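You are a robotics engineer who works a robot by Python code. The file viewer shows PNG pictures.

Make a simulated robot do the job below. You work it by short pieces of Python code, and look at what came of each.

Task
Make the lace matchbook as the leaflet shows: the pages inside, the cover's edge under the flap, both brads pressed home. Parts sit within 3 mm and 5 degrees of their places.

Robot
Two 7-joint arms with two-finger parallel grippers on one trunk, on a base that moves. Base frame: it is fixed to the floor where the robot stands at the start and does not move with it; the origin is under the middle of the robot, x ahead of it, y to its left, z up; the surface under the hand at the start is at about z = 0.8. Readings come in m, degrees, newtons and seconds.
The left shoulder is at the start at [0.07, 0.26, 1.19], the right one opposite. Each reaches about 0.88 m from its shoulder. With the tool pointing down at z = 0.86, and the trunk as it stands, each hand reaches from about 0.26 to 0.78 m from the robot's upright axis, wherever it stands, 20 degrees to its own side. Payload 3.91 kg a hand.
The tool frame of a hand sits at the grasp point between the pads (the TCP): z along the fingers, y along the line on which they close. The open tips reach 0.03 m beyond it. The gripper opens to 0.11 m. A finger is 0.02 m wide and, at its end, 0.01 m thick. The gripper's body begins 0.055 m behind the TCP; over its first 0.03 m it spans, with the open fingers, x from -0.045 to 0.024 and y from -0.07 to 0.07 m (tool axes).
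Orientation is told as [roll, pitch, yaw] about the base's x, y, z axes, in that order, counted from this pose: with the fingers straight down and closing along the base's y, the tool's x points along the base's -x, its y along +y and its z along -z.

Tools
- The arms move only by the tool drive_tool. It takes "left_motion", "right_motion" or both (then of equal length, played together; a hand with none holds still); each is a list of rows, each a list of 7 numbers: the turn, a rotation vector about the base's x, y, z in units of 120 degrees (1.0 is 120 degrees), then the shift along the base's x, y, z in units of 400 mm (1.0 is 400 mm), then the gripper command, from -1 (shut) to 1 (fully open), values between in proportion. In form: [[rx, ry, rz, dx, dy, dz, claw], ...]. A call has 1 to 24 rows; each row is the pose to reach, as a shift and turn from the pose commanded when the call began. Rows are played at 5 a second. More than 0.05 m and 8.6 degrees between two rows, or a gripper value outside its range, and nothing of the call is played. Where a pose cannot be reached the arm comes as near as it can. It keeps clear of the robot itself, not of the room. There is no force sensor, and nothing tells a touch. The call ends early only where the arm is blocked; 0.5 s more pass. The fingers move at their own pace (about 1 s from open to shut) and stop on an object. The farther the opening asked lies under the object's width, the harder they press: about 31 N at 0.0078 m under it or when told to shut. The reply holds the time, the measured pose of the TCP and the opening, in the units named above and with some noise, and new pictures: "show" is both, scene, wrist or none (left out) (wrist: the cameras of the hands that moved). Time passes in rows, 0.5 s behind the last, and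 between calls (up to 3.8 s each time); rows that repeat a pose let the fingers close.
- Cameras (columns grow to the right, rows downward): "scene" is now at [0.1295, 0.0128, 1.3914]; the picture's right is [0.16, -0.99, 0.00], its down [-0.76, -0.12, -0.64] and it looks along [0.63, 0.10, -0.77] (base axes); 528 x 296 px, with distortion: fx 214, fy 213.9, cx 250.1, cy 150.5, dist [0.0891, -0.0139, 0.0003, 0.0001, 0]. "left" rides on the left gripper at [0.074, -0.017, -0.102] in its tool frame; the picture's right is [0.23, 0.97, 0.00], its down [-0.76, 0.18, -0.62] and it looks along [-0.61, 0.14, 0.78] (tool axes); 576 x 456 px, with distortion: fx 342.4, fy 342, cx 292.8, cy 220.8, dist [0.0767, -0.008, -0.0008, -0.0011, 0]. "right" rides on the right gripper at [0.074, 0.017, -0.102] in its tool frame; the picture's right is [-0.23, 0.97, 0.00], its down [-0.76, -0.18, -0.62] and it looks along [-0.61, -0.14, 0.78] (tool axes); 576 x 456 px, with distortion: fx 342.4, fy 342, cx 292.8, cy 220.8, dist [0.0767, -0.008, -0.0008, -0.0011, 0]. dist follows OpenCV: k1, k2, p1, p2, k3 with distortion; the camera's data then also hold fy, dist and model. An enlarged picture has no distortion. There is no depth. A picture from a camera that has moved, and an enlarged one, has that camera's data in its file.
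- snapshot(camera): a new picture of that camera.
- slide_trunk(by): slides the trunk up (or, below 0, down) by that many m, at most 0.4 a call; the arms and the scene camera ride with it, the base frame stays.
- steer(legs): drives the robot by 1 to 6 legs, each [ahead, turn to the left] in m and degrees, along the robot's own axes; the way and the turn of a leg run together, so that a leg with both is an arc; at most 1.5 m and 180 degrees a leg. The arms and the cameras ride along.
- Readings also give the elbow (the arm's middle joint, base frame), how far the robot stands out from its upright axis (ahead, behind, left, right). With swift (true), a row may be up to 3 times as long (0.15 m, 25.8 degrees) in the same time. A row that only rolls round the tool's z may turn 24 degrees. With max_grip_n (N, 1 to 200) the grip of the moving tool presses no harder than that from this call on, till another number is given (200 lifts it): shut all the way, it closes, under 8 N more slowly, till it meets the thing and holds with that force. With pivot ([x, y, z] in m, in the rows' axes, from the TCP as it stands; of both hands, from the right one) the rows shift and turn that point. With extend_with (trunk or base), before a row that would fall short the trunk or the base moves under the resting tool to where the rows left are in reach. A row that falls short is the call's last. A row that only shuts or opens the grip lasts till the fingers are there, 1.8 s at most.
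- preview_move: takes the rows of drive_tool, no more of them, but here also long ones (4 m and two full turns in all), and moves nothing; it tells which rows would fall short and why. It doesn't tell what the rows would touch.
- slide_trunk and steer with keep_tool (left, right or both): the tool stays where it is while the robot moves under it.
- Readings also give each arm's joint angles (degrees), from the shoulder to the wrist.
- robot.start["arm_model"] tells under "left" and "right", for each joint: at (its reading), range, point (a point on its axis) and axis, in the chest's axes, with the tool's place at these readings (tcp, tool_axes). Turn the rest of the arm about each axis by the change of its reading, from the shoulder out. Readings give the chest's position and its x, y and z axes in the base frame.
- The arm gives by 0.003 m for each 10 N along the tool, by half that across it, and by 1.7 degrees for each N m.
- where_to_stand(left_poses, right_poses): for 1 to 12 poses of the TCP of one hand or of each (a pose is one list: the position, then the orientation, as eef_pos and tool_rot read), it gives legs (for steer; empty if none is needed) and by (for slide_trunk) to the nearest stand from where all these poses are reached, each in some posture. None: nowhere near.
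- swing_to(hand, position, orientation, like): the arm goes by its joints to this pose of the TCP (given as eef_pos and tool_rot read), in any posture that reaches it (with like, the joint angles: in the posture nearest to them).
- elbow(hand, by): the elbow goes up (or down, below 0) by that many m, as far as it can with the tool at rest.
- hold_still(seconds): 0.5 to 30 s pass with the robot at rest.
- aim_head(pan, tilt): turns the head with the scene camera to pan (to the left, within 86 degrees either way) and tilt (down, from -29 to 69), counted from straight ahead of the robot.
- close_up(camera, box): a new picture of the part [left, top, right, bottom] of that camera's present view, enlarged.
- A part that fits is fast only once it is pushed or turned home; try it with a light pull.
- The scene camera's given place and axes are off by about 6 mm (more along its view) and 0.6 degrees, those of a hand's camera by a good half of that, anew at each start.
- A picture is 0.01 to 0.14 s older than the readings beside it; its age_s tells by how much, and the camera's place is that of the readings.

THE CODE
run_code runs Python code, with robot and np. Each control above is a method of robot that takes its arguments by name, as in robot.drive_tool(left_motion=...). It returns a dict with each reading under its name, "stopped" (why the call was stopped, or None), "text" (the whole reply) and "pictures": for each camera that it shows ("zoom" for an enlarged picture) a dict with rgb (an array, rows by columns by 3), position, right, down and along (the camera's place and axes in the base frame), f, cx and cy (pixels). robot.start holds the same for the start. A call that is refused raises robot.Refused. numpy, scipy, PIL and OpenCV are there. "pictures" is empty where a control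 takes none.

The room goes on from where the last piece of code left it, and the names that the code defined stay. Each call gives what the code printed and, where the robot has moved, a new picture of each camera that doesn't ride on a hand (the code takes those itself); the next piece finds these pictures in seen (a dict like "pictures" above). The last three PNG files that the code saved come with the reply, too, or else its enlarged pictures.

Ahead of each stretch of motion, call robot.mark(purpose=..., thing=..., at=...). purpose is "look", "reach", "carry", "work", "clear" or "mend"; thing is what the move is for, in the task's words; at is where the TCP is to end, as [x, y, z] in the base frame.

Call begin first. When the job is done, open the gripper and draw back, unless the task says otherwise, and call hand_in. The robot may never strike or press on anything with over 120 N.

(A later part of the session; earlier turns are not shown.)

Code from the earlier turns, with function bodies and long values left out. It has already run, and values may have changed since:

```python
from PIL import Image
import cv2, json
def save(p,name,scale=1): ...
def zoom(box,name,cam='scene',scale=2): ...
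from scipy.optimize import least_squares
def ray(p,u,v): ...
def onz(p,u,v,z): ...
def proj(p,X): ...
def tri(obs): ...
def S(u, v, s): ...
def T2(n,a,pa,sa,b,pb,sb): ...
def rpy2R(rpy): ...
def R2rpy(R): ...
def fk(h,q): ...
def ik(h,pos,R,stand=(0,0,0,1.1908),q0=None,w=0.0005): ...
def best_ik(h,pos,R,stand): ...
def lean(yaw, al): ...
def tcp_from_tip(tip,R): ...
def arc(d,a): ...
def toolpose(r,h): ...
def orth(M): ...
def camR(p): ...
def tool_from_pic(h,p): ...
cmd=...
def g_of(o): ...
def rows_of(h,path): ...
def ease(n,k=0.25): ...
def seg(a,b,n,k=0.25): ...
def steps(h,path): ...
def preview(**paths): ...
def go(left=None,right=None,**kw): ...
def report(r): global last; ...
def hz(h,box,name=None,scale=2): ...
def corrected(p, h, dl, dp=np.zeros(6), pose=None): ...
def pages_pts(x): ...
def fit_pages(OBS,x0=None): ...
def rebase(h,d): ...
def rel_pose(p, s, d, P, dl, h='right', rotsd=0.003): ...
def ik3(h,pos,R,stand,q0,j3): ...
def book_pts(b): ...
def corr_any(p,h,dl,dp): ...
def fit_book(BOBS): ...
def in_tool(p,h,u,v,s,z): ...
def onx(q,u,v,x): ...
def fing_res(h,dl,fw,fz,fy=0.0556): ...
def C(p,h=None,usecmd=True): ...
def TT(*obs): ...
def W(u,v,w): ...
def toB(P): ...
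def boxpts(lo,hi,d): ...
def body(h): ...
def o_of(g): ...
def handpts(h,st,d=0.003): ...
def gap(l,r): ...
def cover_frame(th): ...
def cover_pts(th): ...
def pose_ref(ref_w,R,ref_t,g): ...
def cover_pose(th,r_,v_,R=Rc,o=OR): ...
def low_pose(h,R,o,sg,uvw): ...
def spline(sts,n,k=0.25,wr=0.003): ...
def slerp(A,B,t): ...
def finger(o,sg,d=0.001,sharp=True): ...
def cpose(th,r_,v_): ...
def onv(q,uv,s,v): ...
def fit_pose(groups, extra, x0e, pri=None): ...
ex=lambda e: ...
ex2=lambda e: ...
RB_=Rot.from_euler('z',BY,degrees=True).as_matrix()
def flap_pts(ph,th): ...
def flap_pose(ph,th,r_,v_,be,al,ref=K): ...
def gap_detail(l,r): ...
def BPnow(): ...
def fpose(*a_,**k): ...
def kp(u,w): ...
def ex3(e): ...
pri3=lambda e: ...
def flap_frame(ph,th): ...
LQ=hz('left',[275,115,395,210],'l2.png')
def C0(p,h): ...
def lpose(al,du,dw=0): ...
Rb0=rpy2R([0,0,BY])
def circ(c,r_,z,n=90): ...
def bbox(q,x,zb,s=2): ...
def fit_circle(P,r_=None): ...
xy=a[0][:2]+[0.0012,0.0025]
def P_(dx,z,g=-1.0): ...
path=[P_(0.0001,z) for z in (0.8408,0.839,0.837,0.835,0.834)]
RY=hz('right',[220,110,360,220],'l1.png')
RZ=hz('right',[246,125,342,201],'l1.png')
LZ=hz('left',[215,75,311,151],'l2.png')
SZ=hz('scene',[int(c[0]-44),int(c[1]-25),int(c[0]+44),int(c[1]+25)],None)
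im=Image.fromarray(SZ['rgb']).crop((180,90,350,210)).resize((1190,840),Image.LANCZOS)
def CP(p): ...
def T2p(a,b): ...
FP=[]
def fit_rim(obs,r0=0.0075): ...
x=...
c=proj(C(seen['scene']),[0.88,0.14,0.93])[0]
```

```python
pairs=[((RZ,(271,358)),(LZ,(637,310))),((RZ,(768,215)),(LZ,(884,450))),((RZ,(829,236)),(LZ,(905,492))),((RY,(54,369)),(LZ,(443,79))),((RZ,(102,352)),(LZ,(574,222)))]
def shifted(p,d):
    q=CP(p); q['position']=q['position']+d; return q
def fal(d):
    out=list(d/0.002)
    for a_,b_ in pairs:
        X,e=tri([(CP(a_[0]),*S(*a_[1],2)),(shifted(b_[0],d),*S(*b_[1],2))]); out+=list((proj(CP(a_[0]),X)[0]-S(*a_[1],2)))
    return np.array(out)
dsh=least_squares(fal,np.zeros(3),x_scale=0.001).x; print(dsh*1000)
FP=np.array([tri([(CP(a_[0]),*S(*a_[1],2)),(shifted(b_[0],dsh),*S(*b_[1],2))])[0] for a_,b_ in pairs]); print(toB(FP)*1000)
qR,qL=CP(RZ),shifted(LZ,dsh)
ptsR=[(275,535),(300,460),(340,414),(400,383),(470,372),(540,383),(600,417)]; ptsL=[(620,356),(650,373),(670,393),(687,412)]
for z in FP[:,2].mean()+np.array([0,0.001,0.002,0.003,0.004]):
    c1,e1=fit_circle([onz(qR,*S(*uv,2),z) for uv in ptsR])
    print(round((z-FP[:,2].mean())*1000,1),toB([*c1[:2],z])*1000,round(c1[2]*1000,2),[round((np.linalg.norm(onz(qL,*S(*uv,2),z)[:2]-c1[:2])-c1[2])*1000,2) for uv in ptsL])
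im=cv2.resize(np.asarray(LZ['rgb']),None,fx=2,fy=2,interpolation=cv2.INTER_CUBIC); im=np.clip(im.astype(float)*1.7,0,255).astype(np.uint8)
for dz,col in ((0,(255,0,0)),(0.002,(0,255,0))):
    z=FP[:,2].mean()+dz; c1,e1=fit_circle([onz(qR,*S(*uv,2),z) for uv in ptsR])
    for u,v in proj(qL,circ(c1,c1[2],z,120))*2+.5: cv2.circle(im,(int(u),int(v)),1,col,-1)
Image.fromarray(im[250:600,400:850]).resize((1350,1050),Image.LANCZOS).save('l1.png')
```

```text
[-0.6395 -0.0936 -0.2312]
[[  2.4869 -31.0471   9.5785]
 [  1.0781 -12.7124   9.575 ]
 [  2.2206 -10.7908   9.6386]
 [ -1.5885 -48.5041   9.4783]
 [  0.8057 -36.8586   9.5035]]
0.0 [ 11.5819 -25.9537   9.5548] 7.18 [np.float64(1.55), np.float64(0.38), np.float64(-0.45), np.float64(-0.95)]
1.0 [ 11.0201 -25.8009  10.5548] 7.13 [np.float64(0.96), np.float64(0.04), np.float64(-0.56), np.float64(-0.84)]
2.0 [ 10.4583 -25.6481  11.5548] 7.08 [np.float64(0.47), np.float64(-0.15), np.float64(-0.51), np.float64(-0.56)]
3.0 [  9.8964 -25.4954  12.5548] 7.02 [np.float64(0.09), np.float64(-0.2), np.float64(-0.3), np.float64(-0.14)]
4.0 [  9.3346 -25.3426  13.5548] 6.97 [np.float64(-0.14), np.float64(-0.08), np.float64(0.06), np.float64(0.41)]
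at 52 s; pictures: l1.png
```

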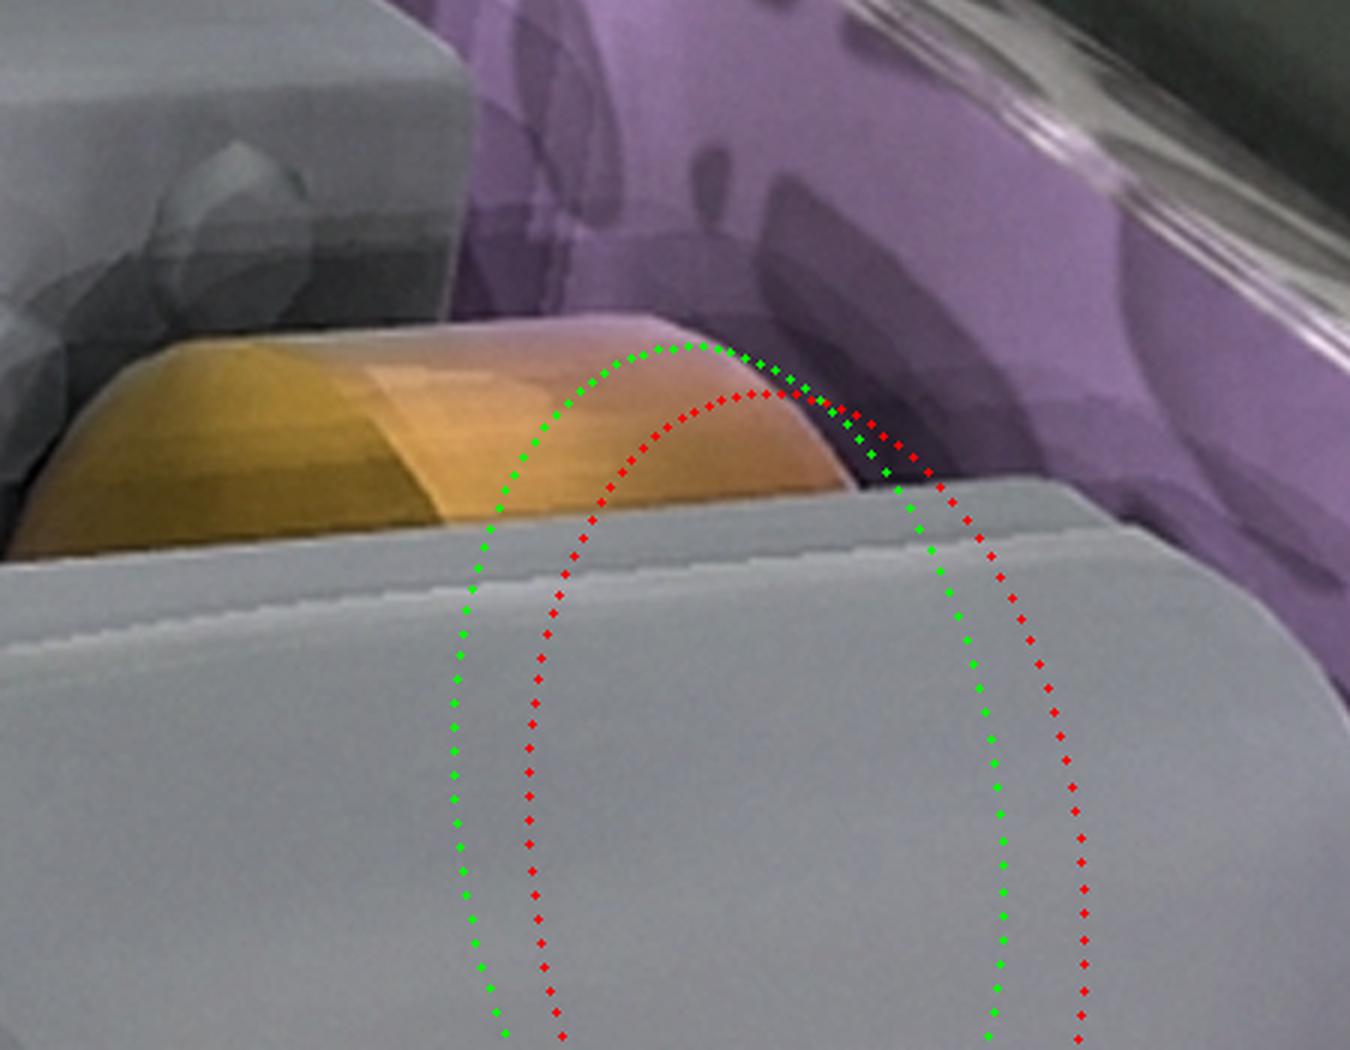

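```python
for a_,b_ in [((207,390),(556,270)),((632,297),(742,410))]:
    X,e=tri([(qR,*S(*a_,2)),(qL,*S(*b_,2))]); print('finger corner',toB(X)*1000,np.round(e[0]*1000,2))
# leaflet step 7, from the first stand
im=Image.open('leaf.png'); 
z7=robot.close_up(camera='scene',box=[330,90,418,140])['pictures']['zoom']; save(z7,'l1.png',2.5)
S2=hz('scene',[275,195,363,255],None); Image.fromarray(S2['rgb']).crop((160,70,350,250)).resize((1140,1080),Image.LANCZOS).save('l2.png')
L2=robot.snapshot(camera='left')['pictures']['left']; save(L2,'l3.png',2)
```

```text
finger corner [  1.2418 -32.8401  13.2716] 0.06
finger corner [  1.0323 -17.6032  13.8183] 0.11
at 52 s; pictures: l1.png, l2.png, l3.png
```

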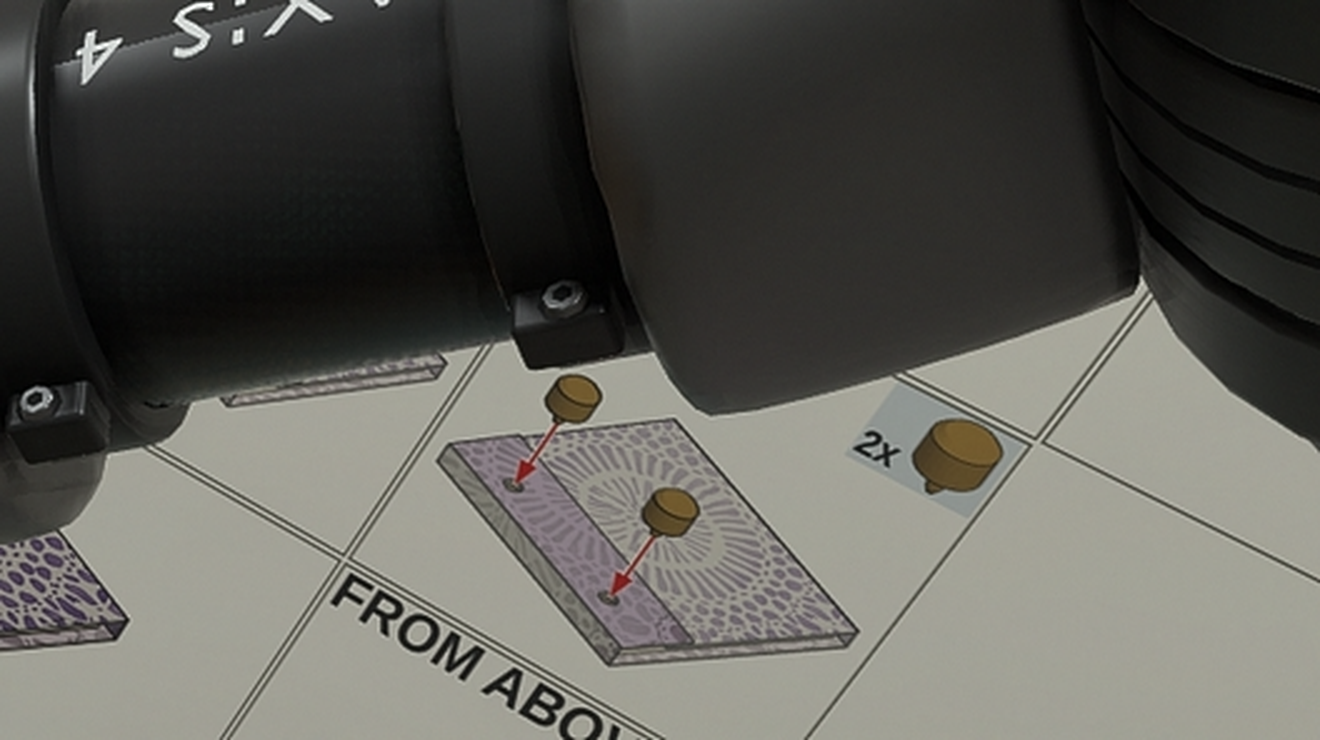

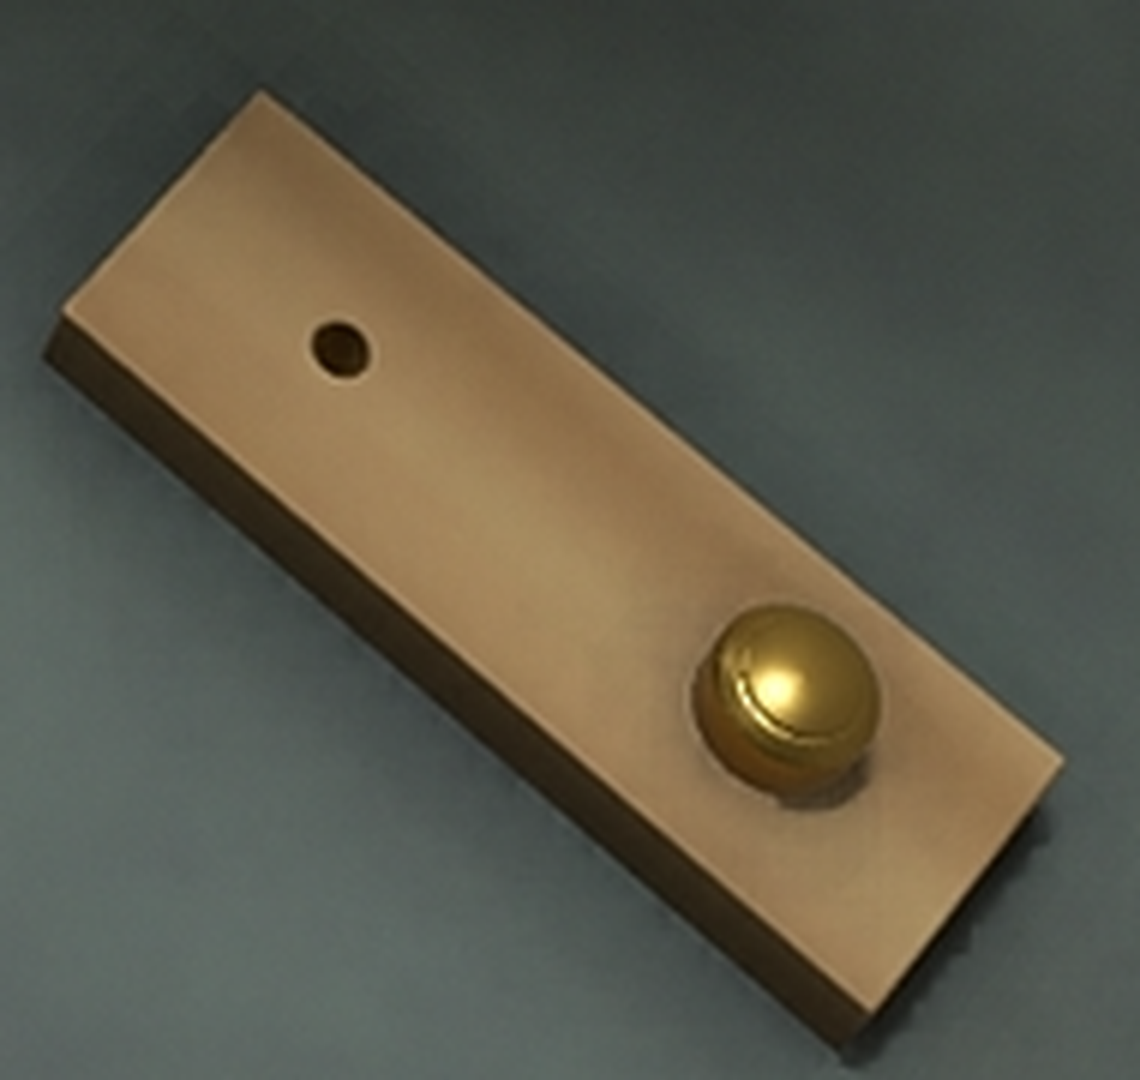

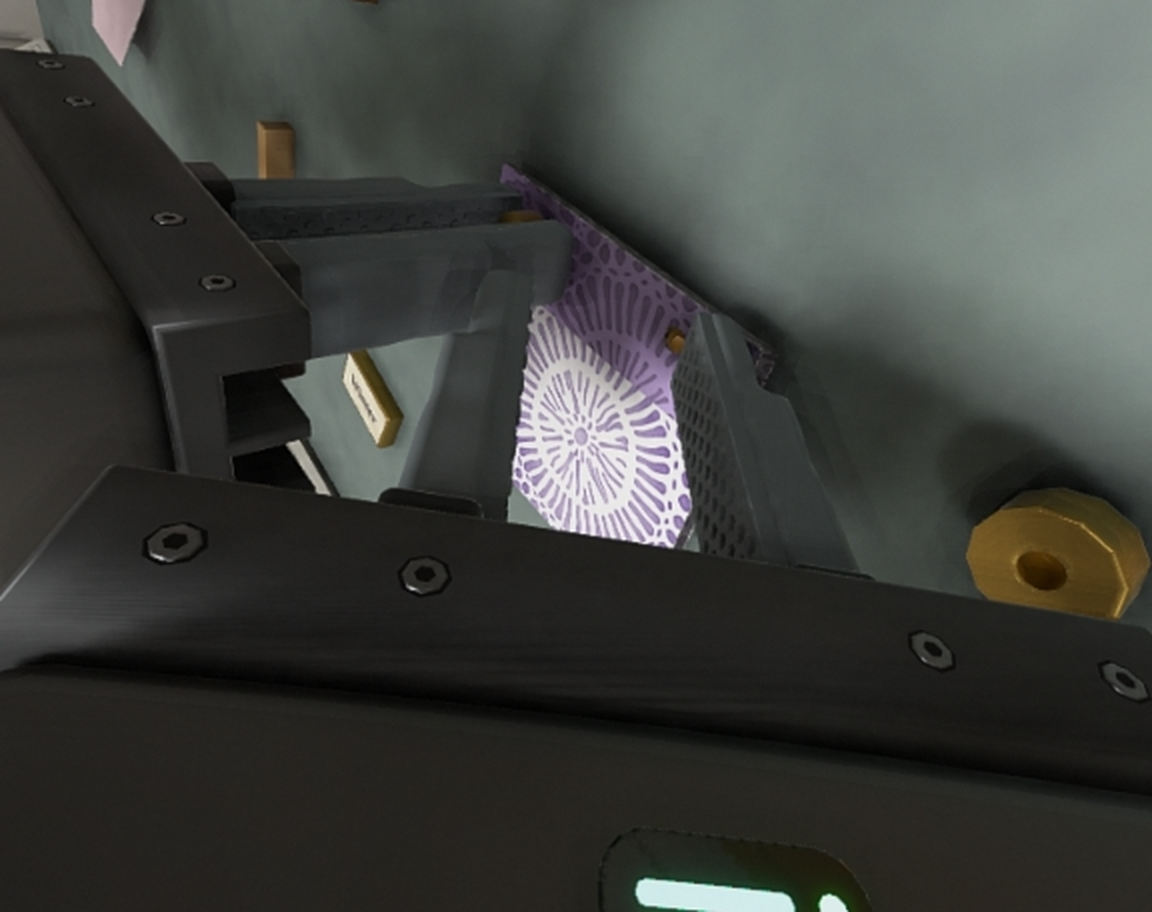

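```python
LA=hz('left',[296,132,392,208],None)
def show(p,name,box=None,gain=1.0,sc=2):
    im=np.clip(np.asarray(p['rgb']).astype(float)*gain,0,255).astype(np.uint8); im=Image.fromarray(im)
    if box: im=im.crop(box)
    im.resize((int(im.width*sc),int(im.height*sc)),Image.LANCZOS).save(name)
show(LA,'l1.png',gain=2.0)
show(LQ,'l2.png',gain=2.0)
RA2=hz('right',[380,70,520,180],None); show(RA2,'l3.png',gain=1.5)
```

```text
at 52 s; pictures: l1.png, l2.png, l3.png
```

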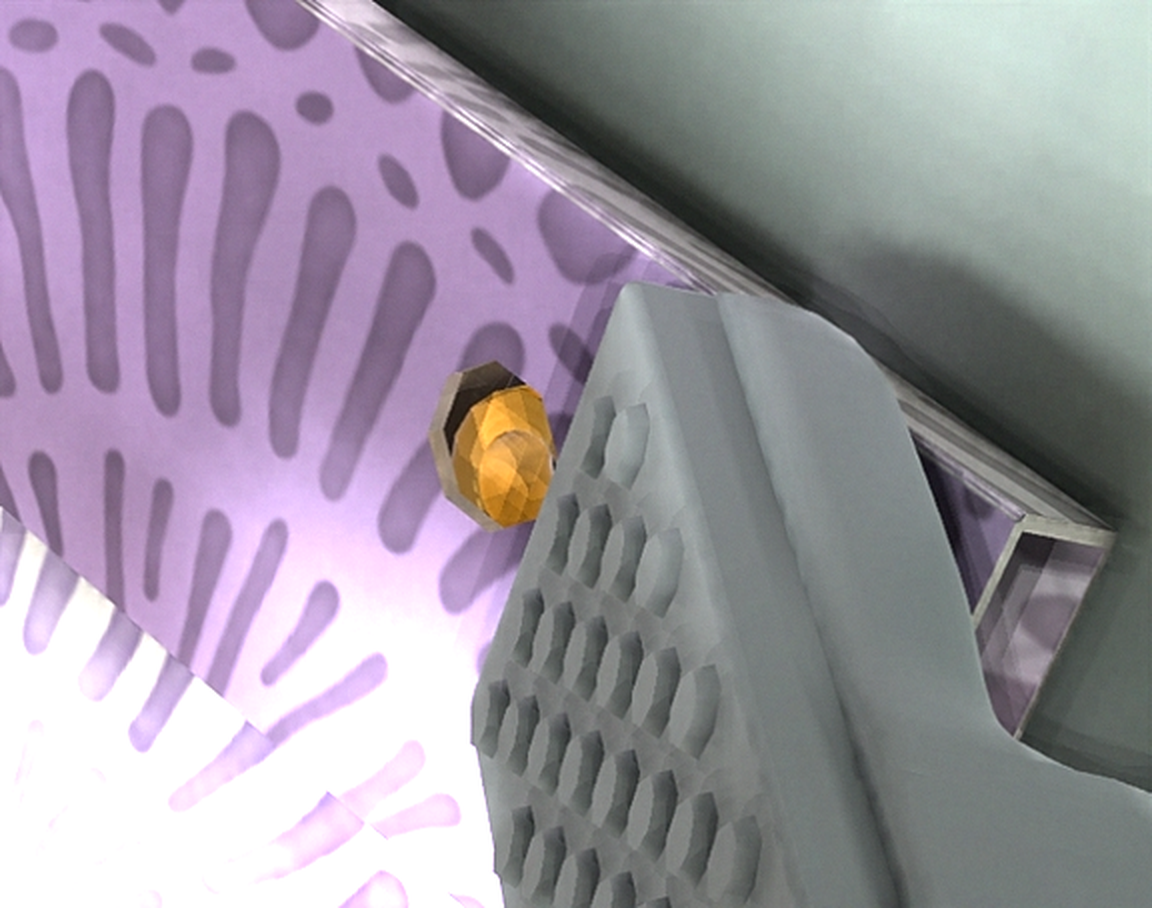

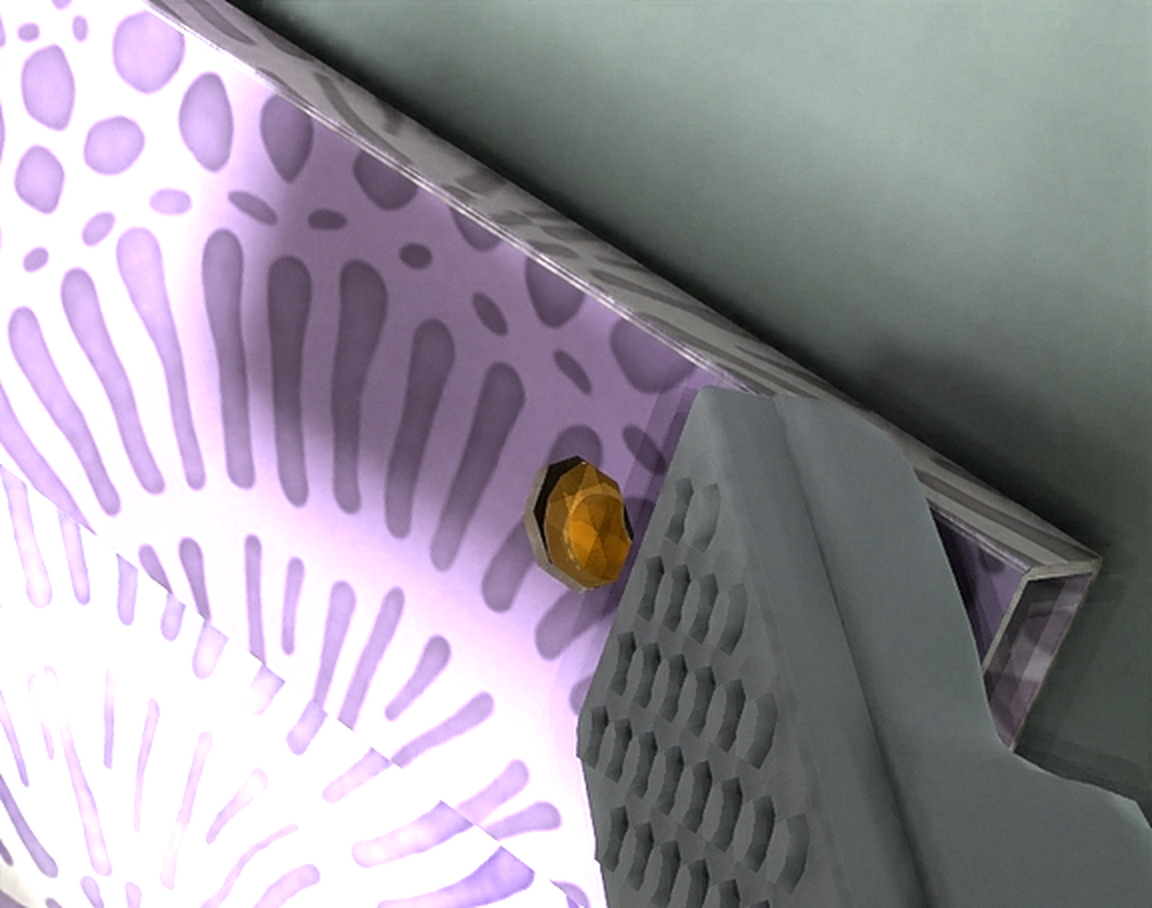

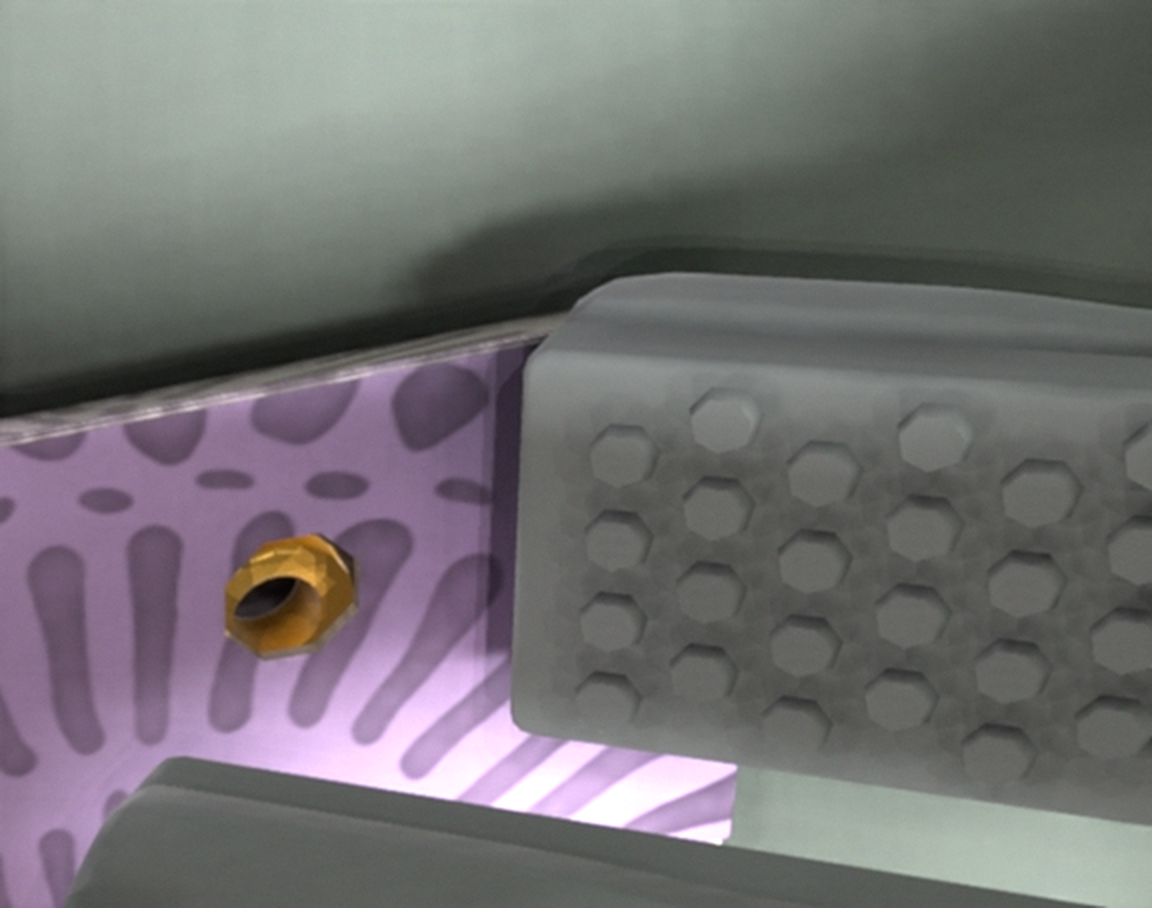

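```python
RA3=hz('right',[367,100,463,176],None); show(RA3,'l1.png',box=(188,130,388,310),gain=1.5,sc=6)
show(LA,'l2.png',box=(170,140,330,300),gain=2.0,sc=6)
q=CP(RA2); qL2=shifted(LA,dsh)
H,e1=tri([(q,*S(291,597,2)),(qL2,*S(493,445,2))]); E,e2=tri([(q,*S(274,614,2)),(qL2,*S(512,487,2))]); print(toB(H)*1000,toB(E)*1000,e1,e2)
```

```text
[10.8585 28.8835  9.6205] [13.2792 28.7257  7.0874] [6.088369042268769e-05, 6.0883690422844784e-05] [0.0001487957646888185, 0.00014879576468887162]
at 52 s; pictures: l1.png, l2.png
```

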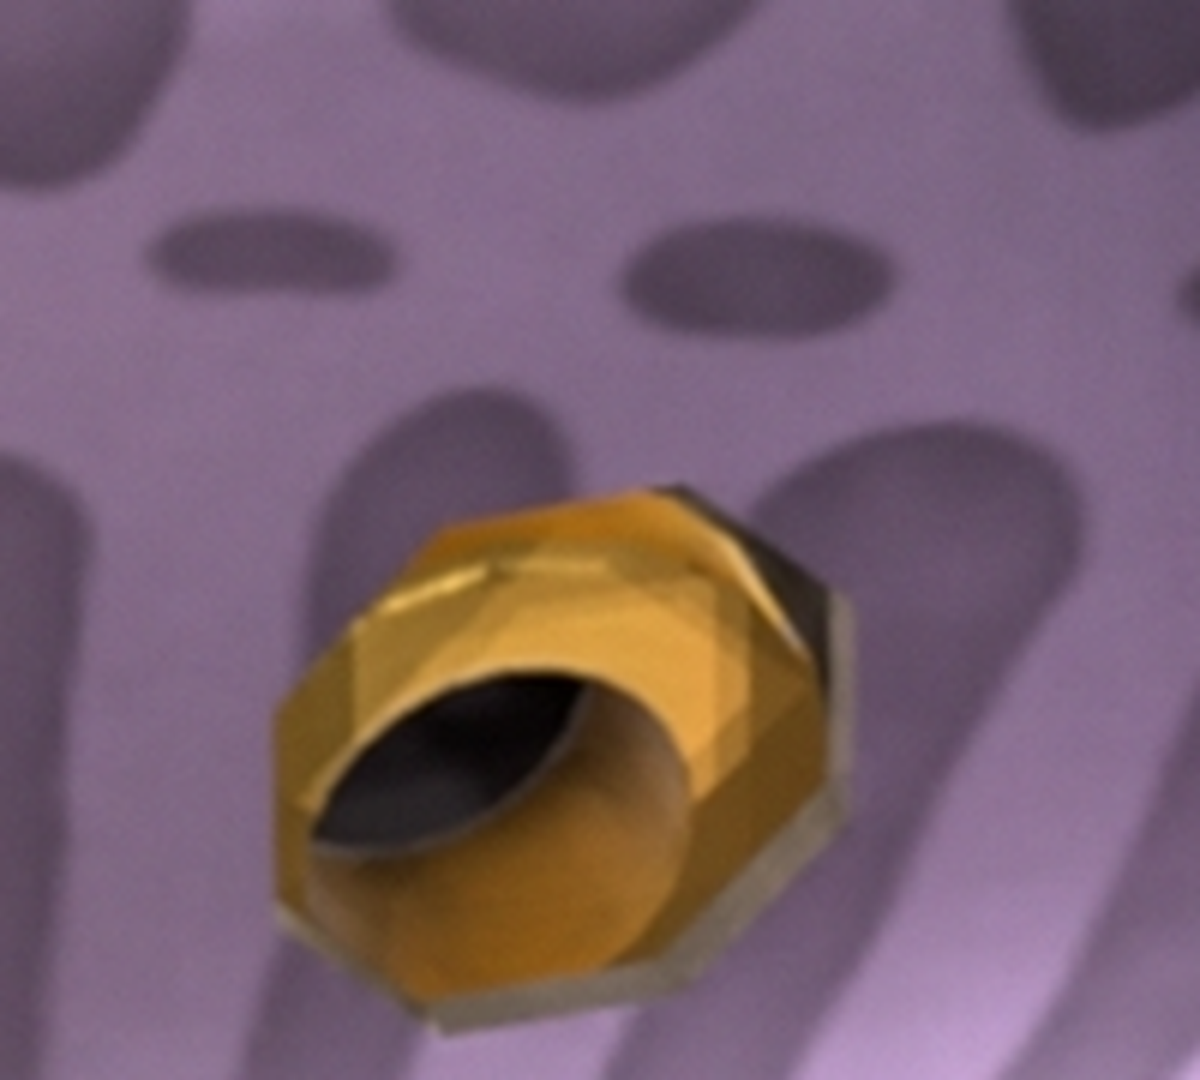

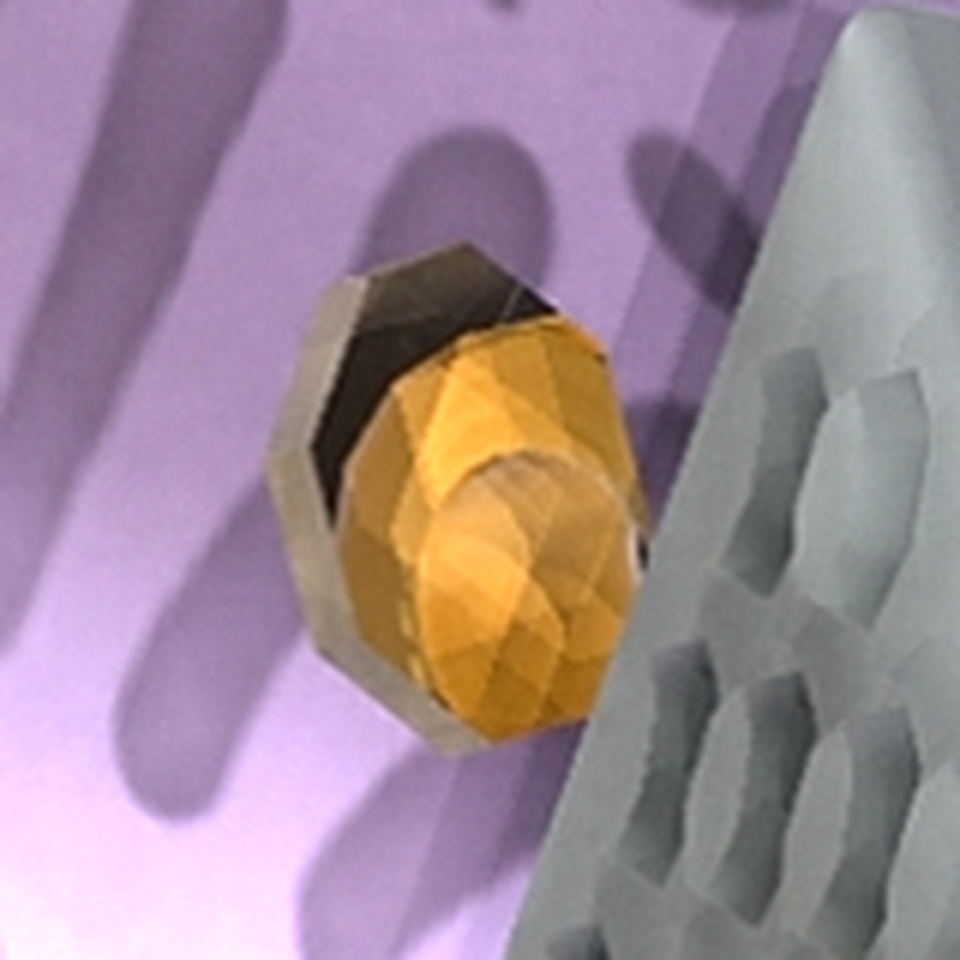

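```python
b=cmd['left']
robot.mark(purpose='mend',thing='flap',at=[float(x) for x in b[0]+RB_@[0.0018,0,0]])
path=[[b[0]+RB_@[du,0,dw],b[1],b[2]] for du,dw in ((0.0009,-0.0003),(0.0018,-0.0005),(0.0018,-0.0005),(0.0018,-0.0005))]
r=go(left=path)
RB3=hz('right',[367,100,463,176],None); show(RB3,'l1.png',box=(188,130,388,310),gain=1.5,sc=6)
LB=hz('left',[296,132,392,208],None); show(LB,'l2.png',gain=2.0)
RZ2=hz('right',[246,125,342,201],'l3.png')
```

```text
t 52.9 stopped None chest [0.1146, -0.0004, 1.2082]
  left cmd [0.54   0.3291 0.8465] err mm [-0.6 -1.   1.8] [-0.7 -0.8  1. ] rot [ 0.23 -0.05 -0.15] open 0.0345 q [75.0, 19.2, -96.9, 66.5, -54.2, 39.3, 114.8]
  right cmd [0.5488 0.2551 0.834 ] err mm [0.3 0.1 6.8] [ 0.1 -1.6  6.7] rot [ 0.19 -0.17 -0.07] open 0.0137 q [97.2, -4.4, -126.0, 87.4, -53.8, 8.6, -150.1]
at 53 s; pictures: scene, l1.png, l2.png, l3.png
```

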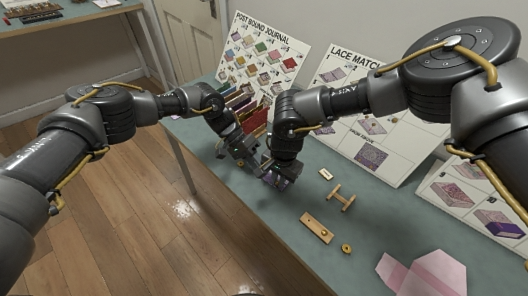

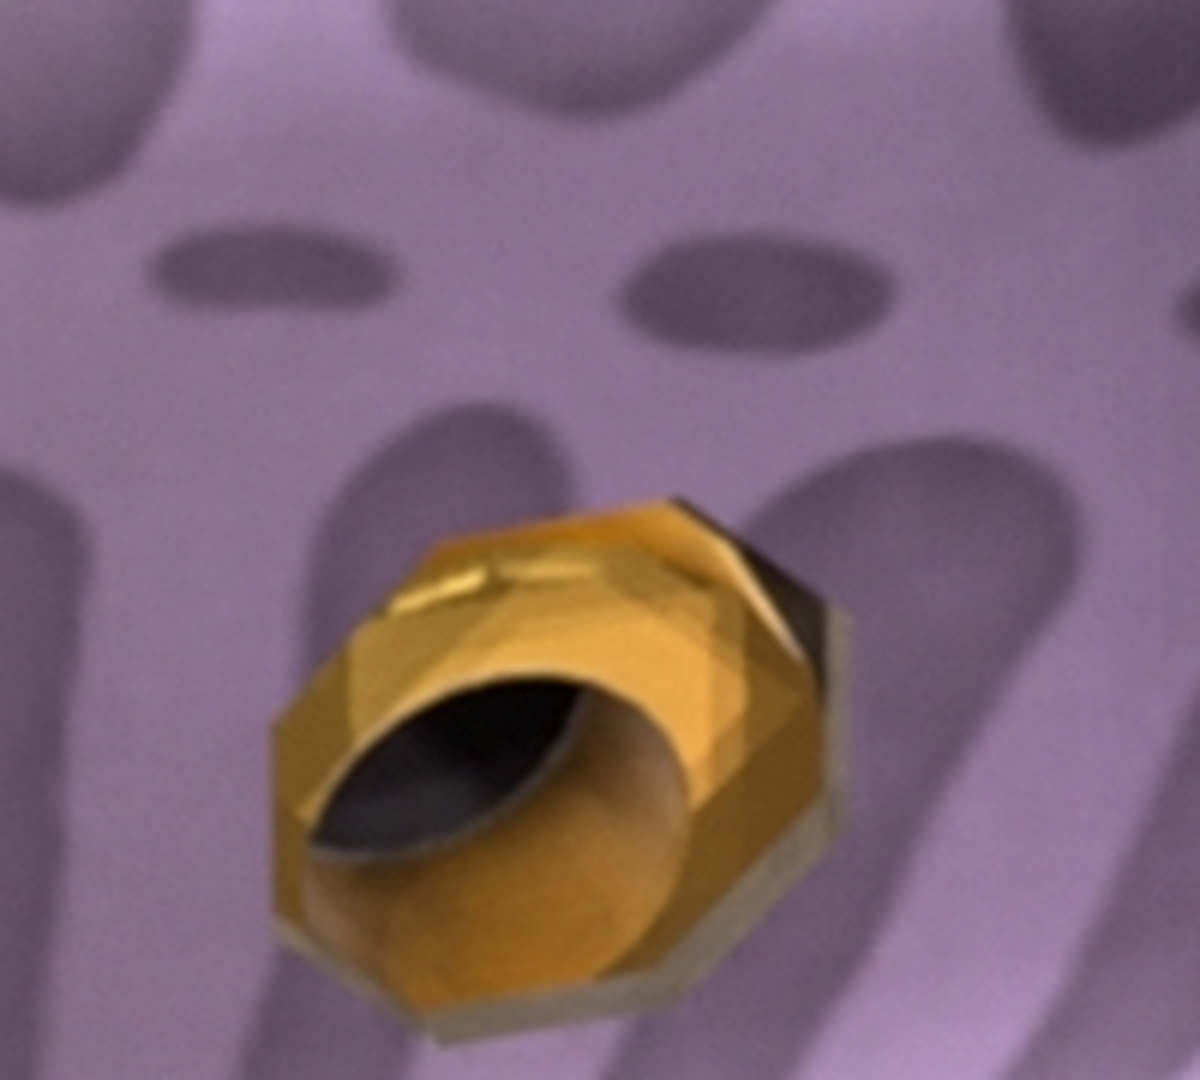

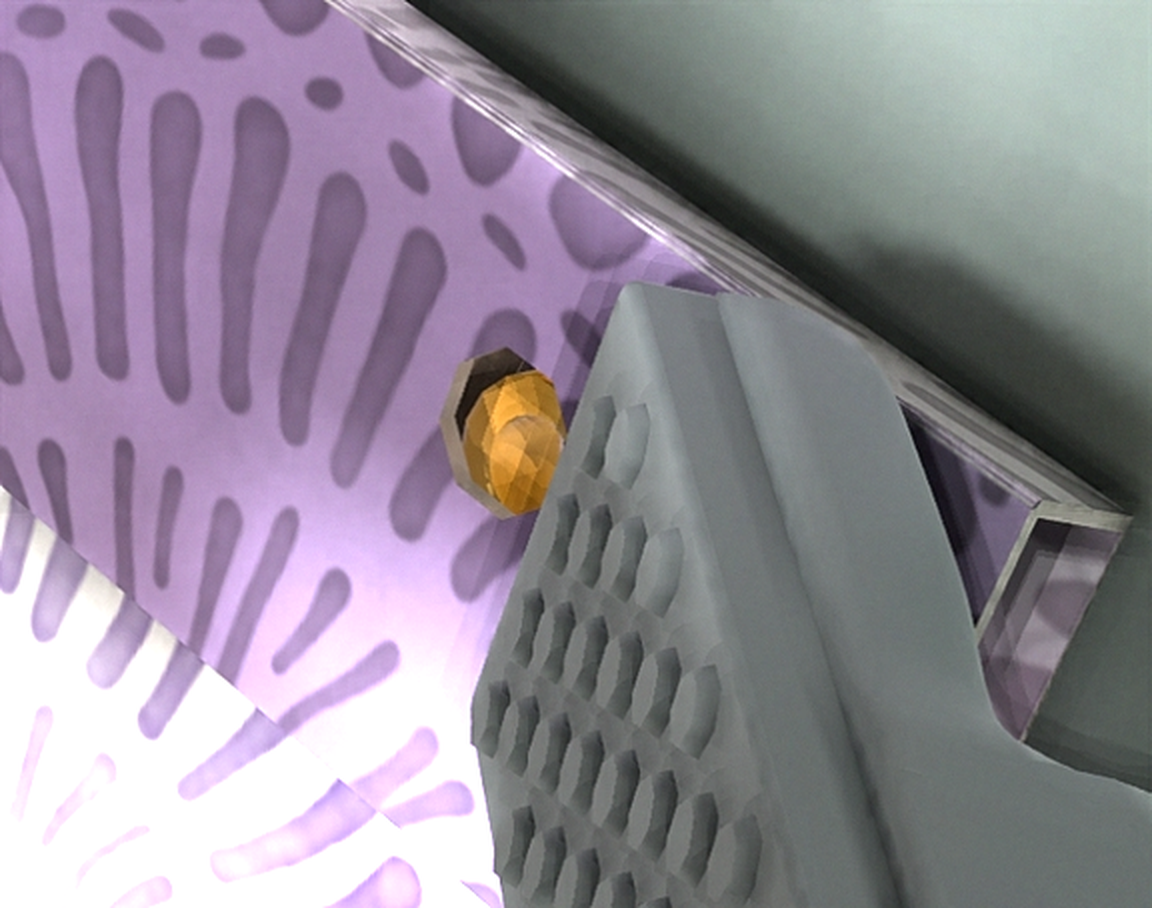

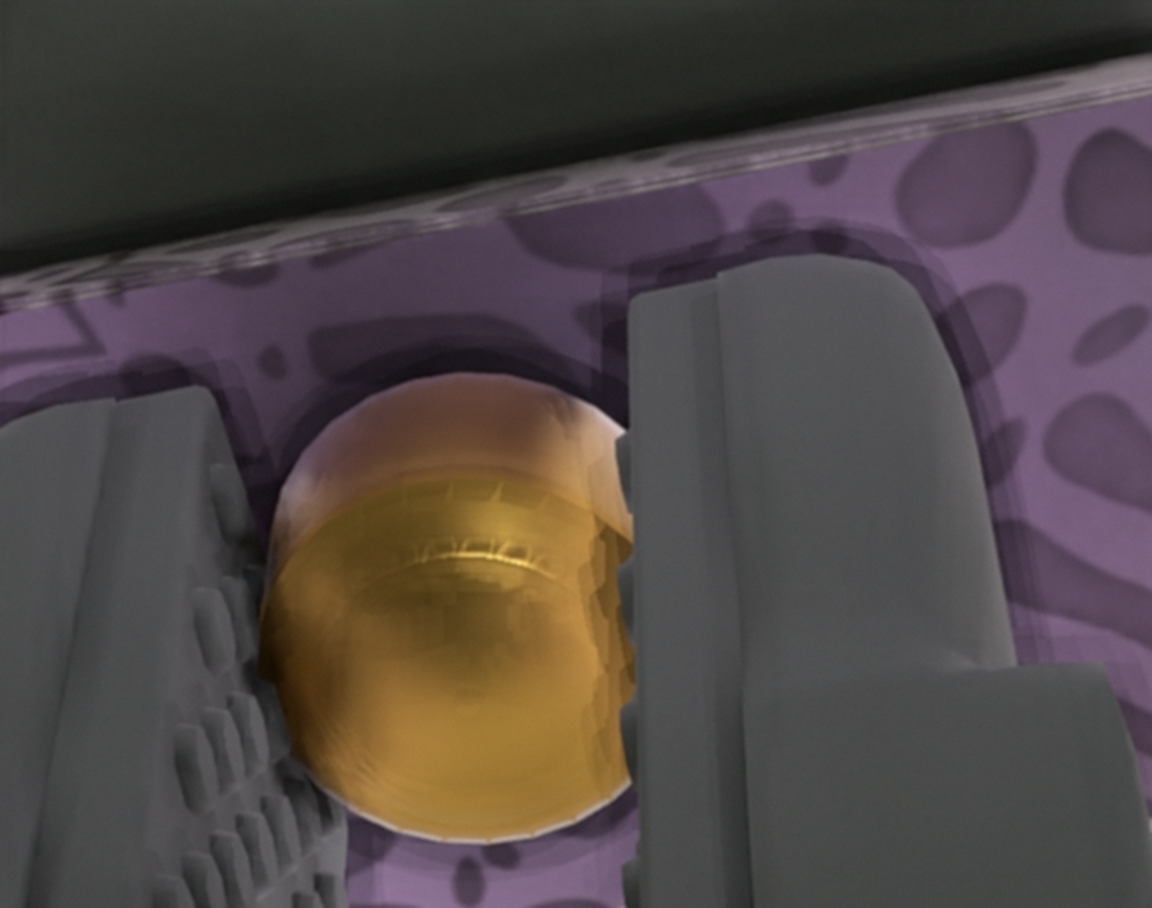

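```python
a=cmd['right']; p0=a[0].copy()
def Q_(du,dv,z,g=-1.0):
    p=p0+RB_@[du,dv,0]; p[2]=z; return [p,Rb0,g]
robot.mark(purpose='mend',thing='brad',at=[float(x) for x in Q_(0.0024,-0.0004,0.8415)[0]])
path=[Q_(0,0,0.838),Q_(0.0003,0,0.8415),Q_(0.0015,-0.0003,0.8416),Q_(0.0024,-0.0004,0.8415),Q_(0.0024,-0.0004,0.8415)]
r=go(right=path)
RB4=hz('right',[367,100,463,176],None); show(RB4,'l1.png',gain=1.5)
LZ3=hz('left',[215,75,311,151],None); show(LZ3,'l2.png',gain=1.5)
RZ3=hz('right',[246,125,342,201],None); show(RZ3,'l3.png',gain=1.5)
LB4=hz('left',[296,132,392,208],None); RY3=hz('right',[220,110,360,220],None)
```

```text
t 54.2 stopped None chest [0.1177, -0.0003, 1.2078]
  left cmd [0.54   0.3291 0.8465] err mm [0.4 0.4 2.1] [0.6 0.5 2.7] rot [ 0.07 -0.16 -0.13] open 0.0342 q [75.0, 19.2, -96.8, 66.5, -54.2, 39.3, 114.8]
  right cmd [0.5512 0.2549 0.8415] err mm [ 0.9 -0.7  0.5] [-1.  -0.7  1.5] rot [ 0.1   0.07 -0.11] open 0.0137 q [97.4, -4.2, -126.0, 87.2, -53.7, 9.0, -150.5]
at 54 s; pictures: scene, l1.png, l2.png, l3.png
```

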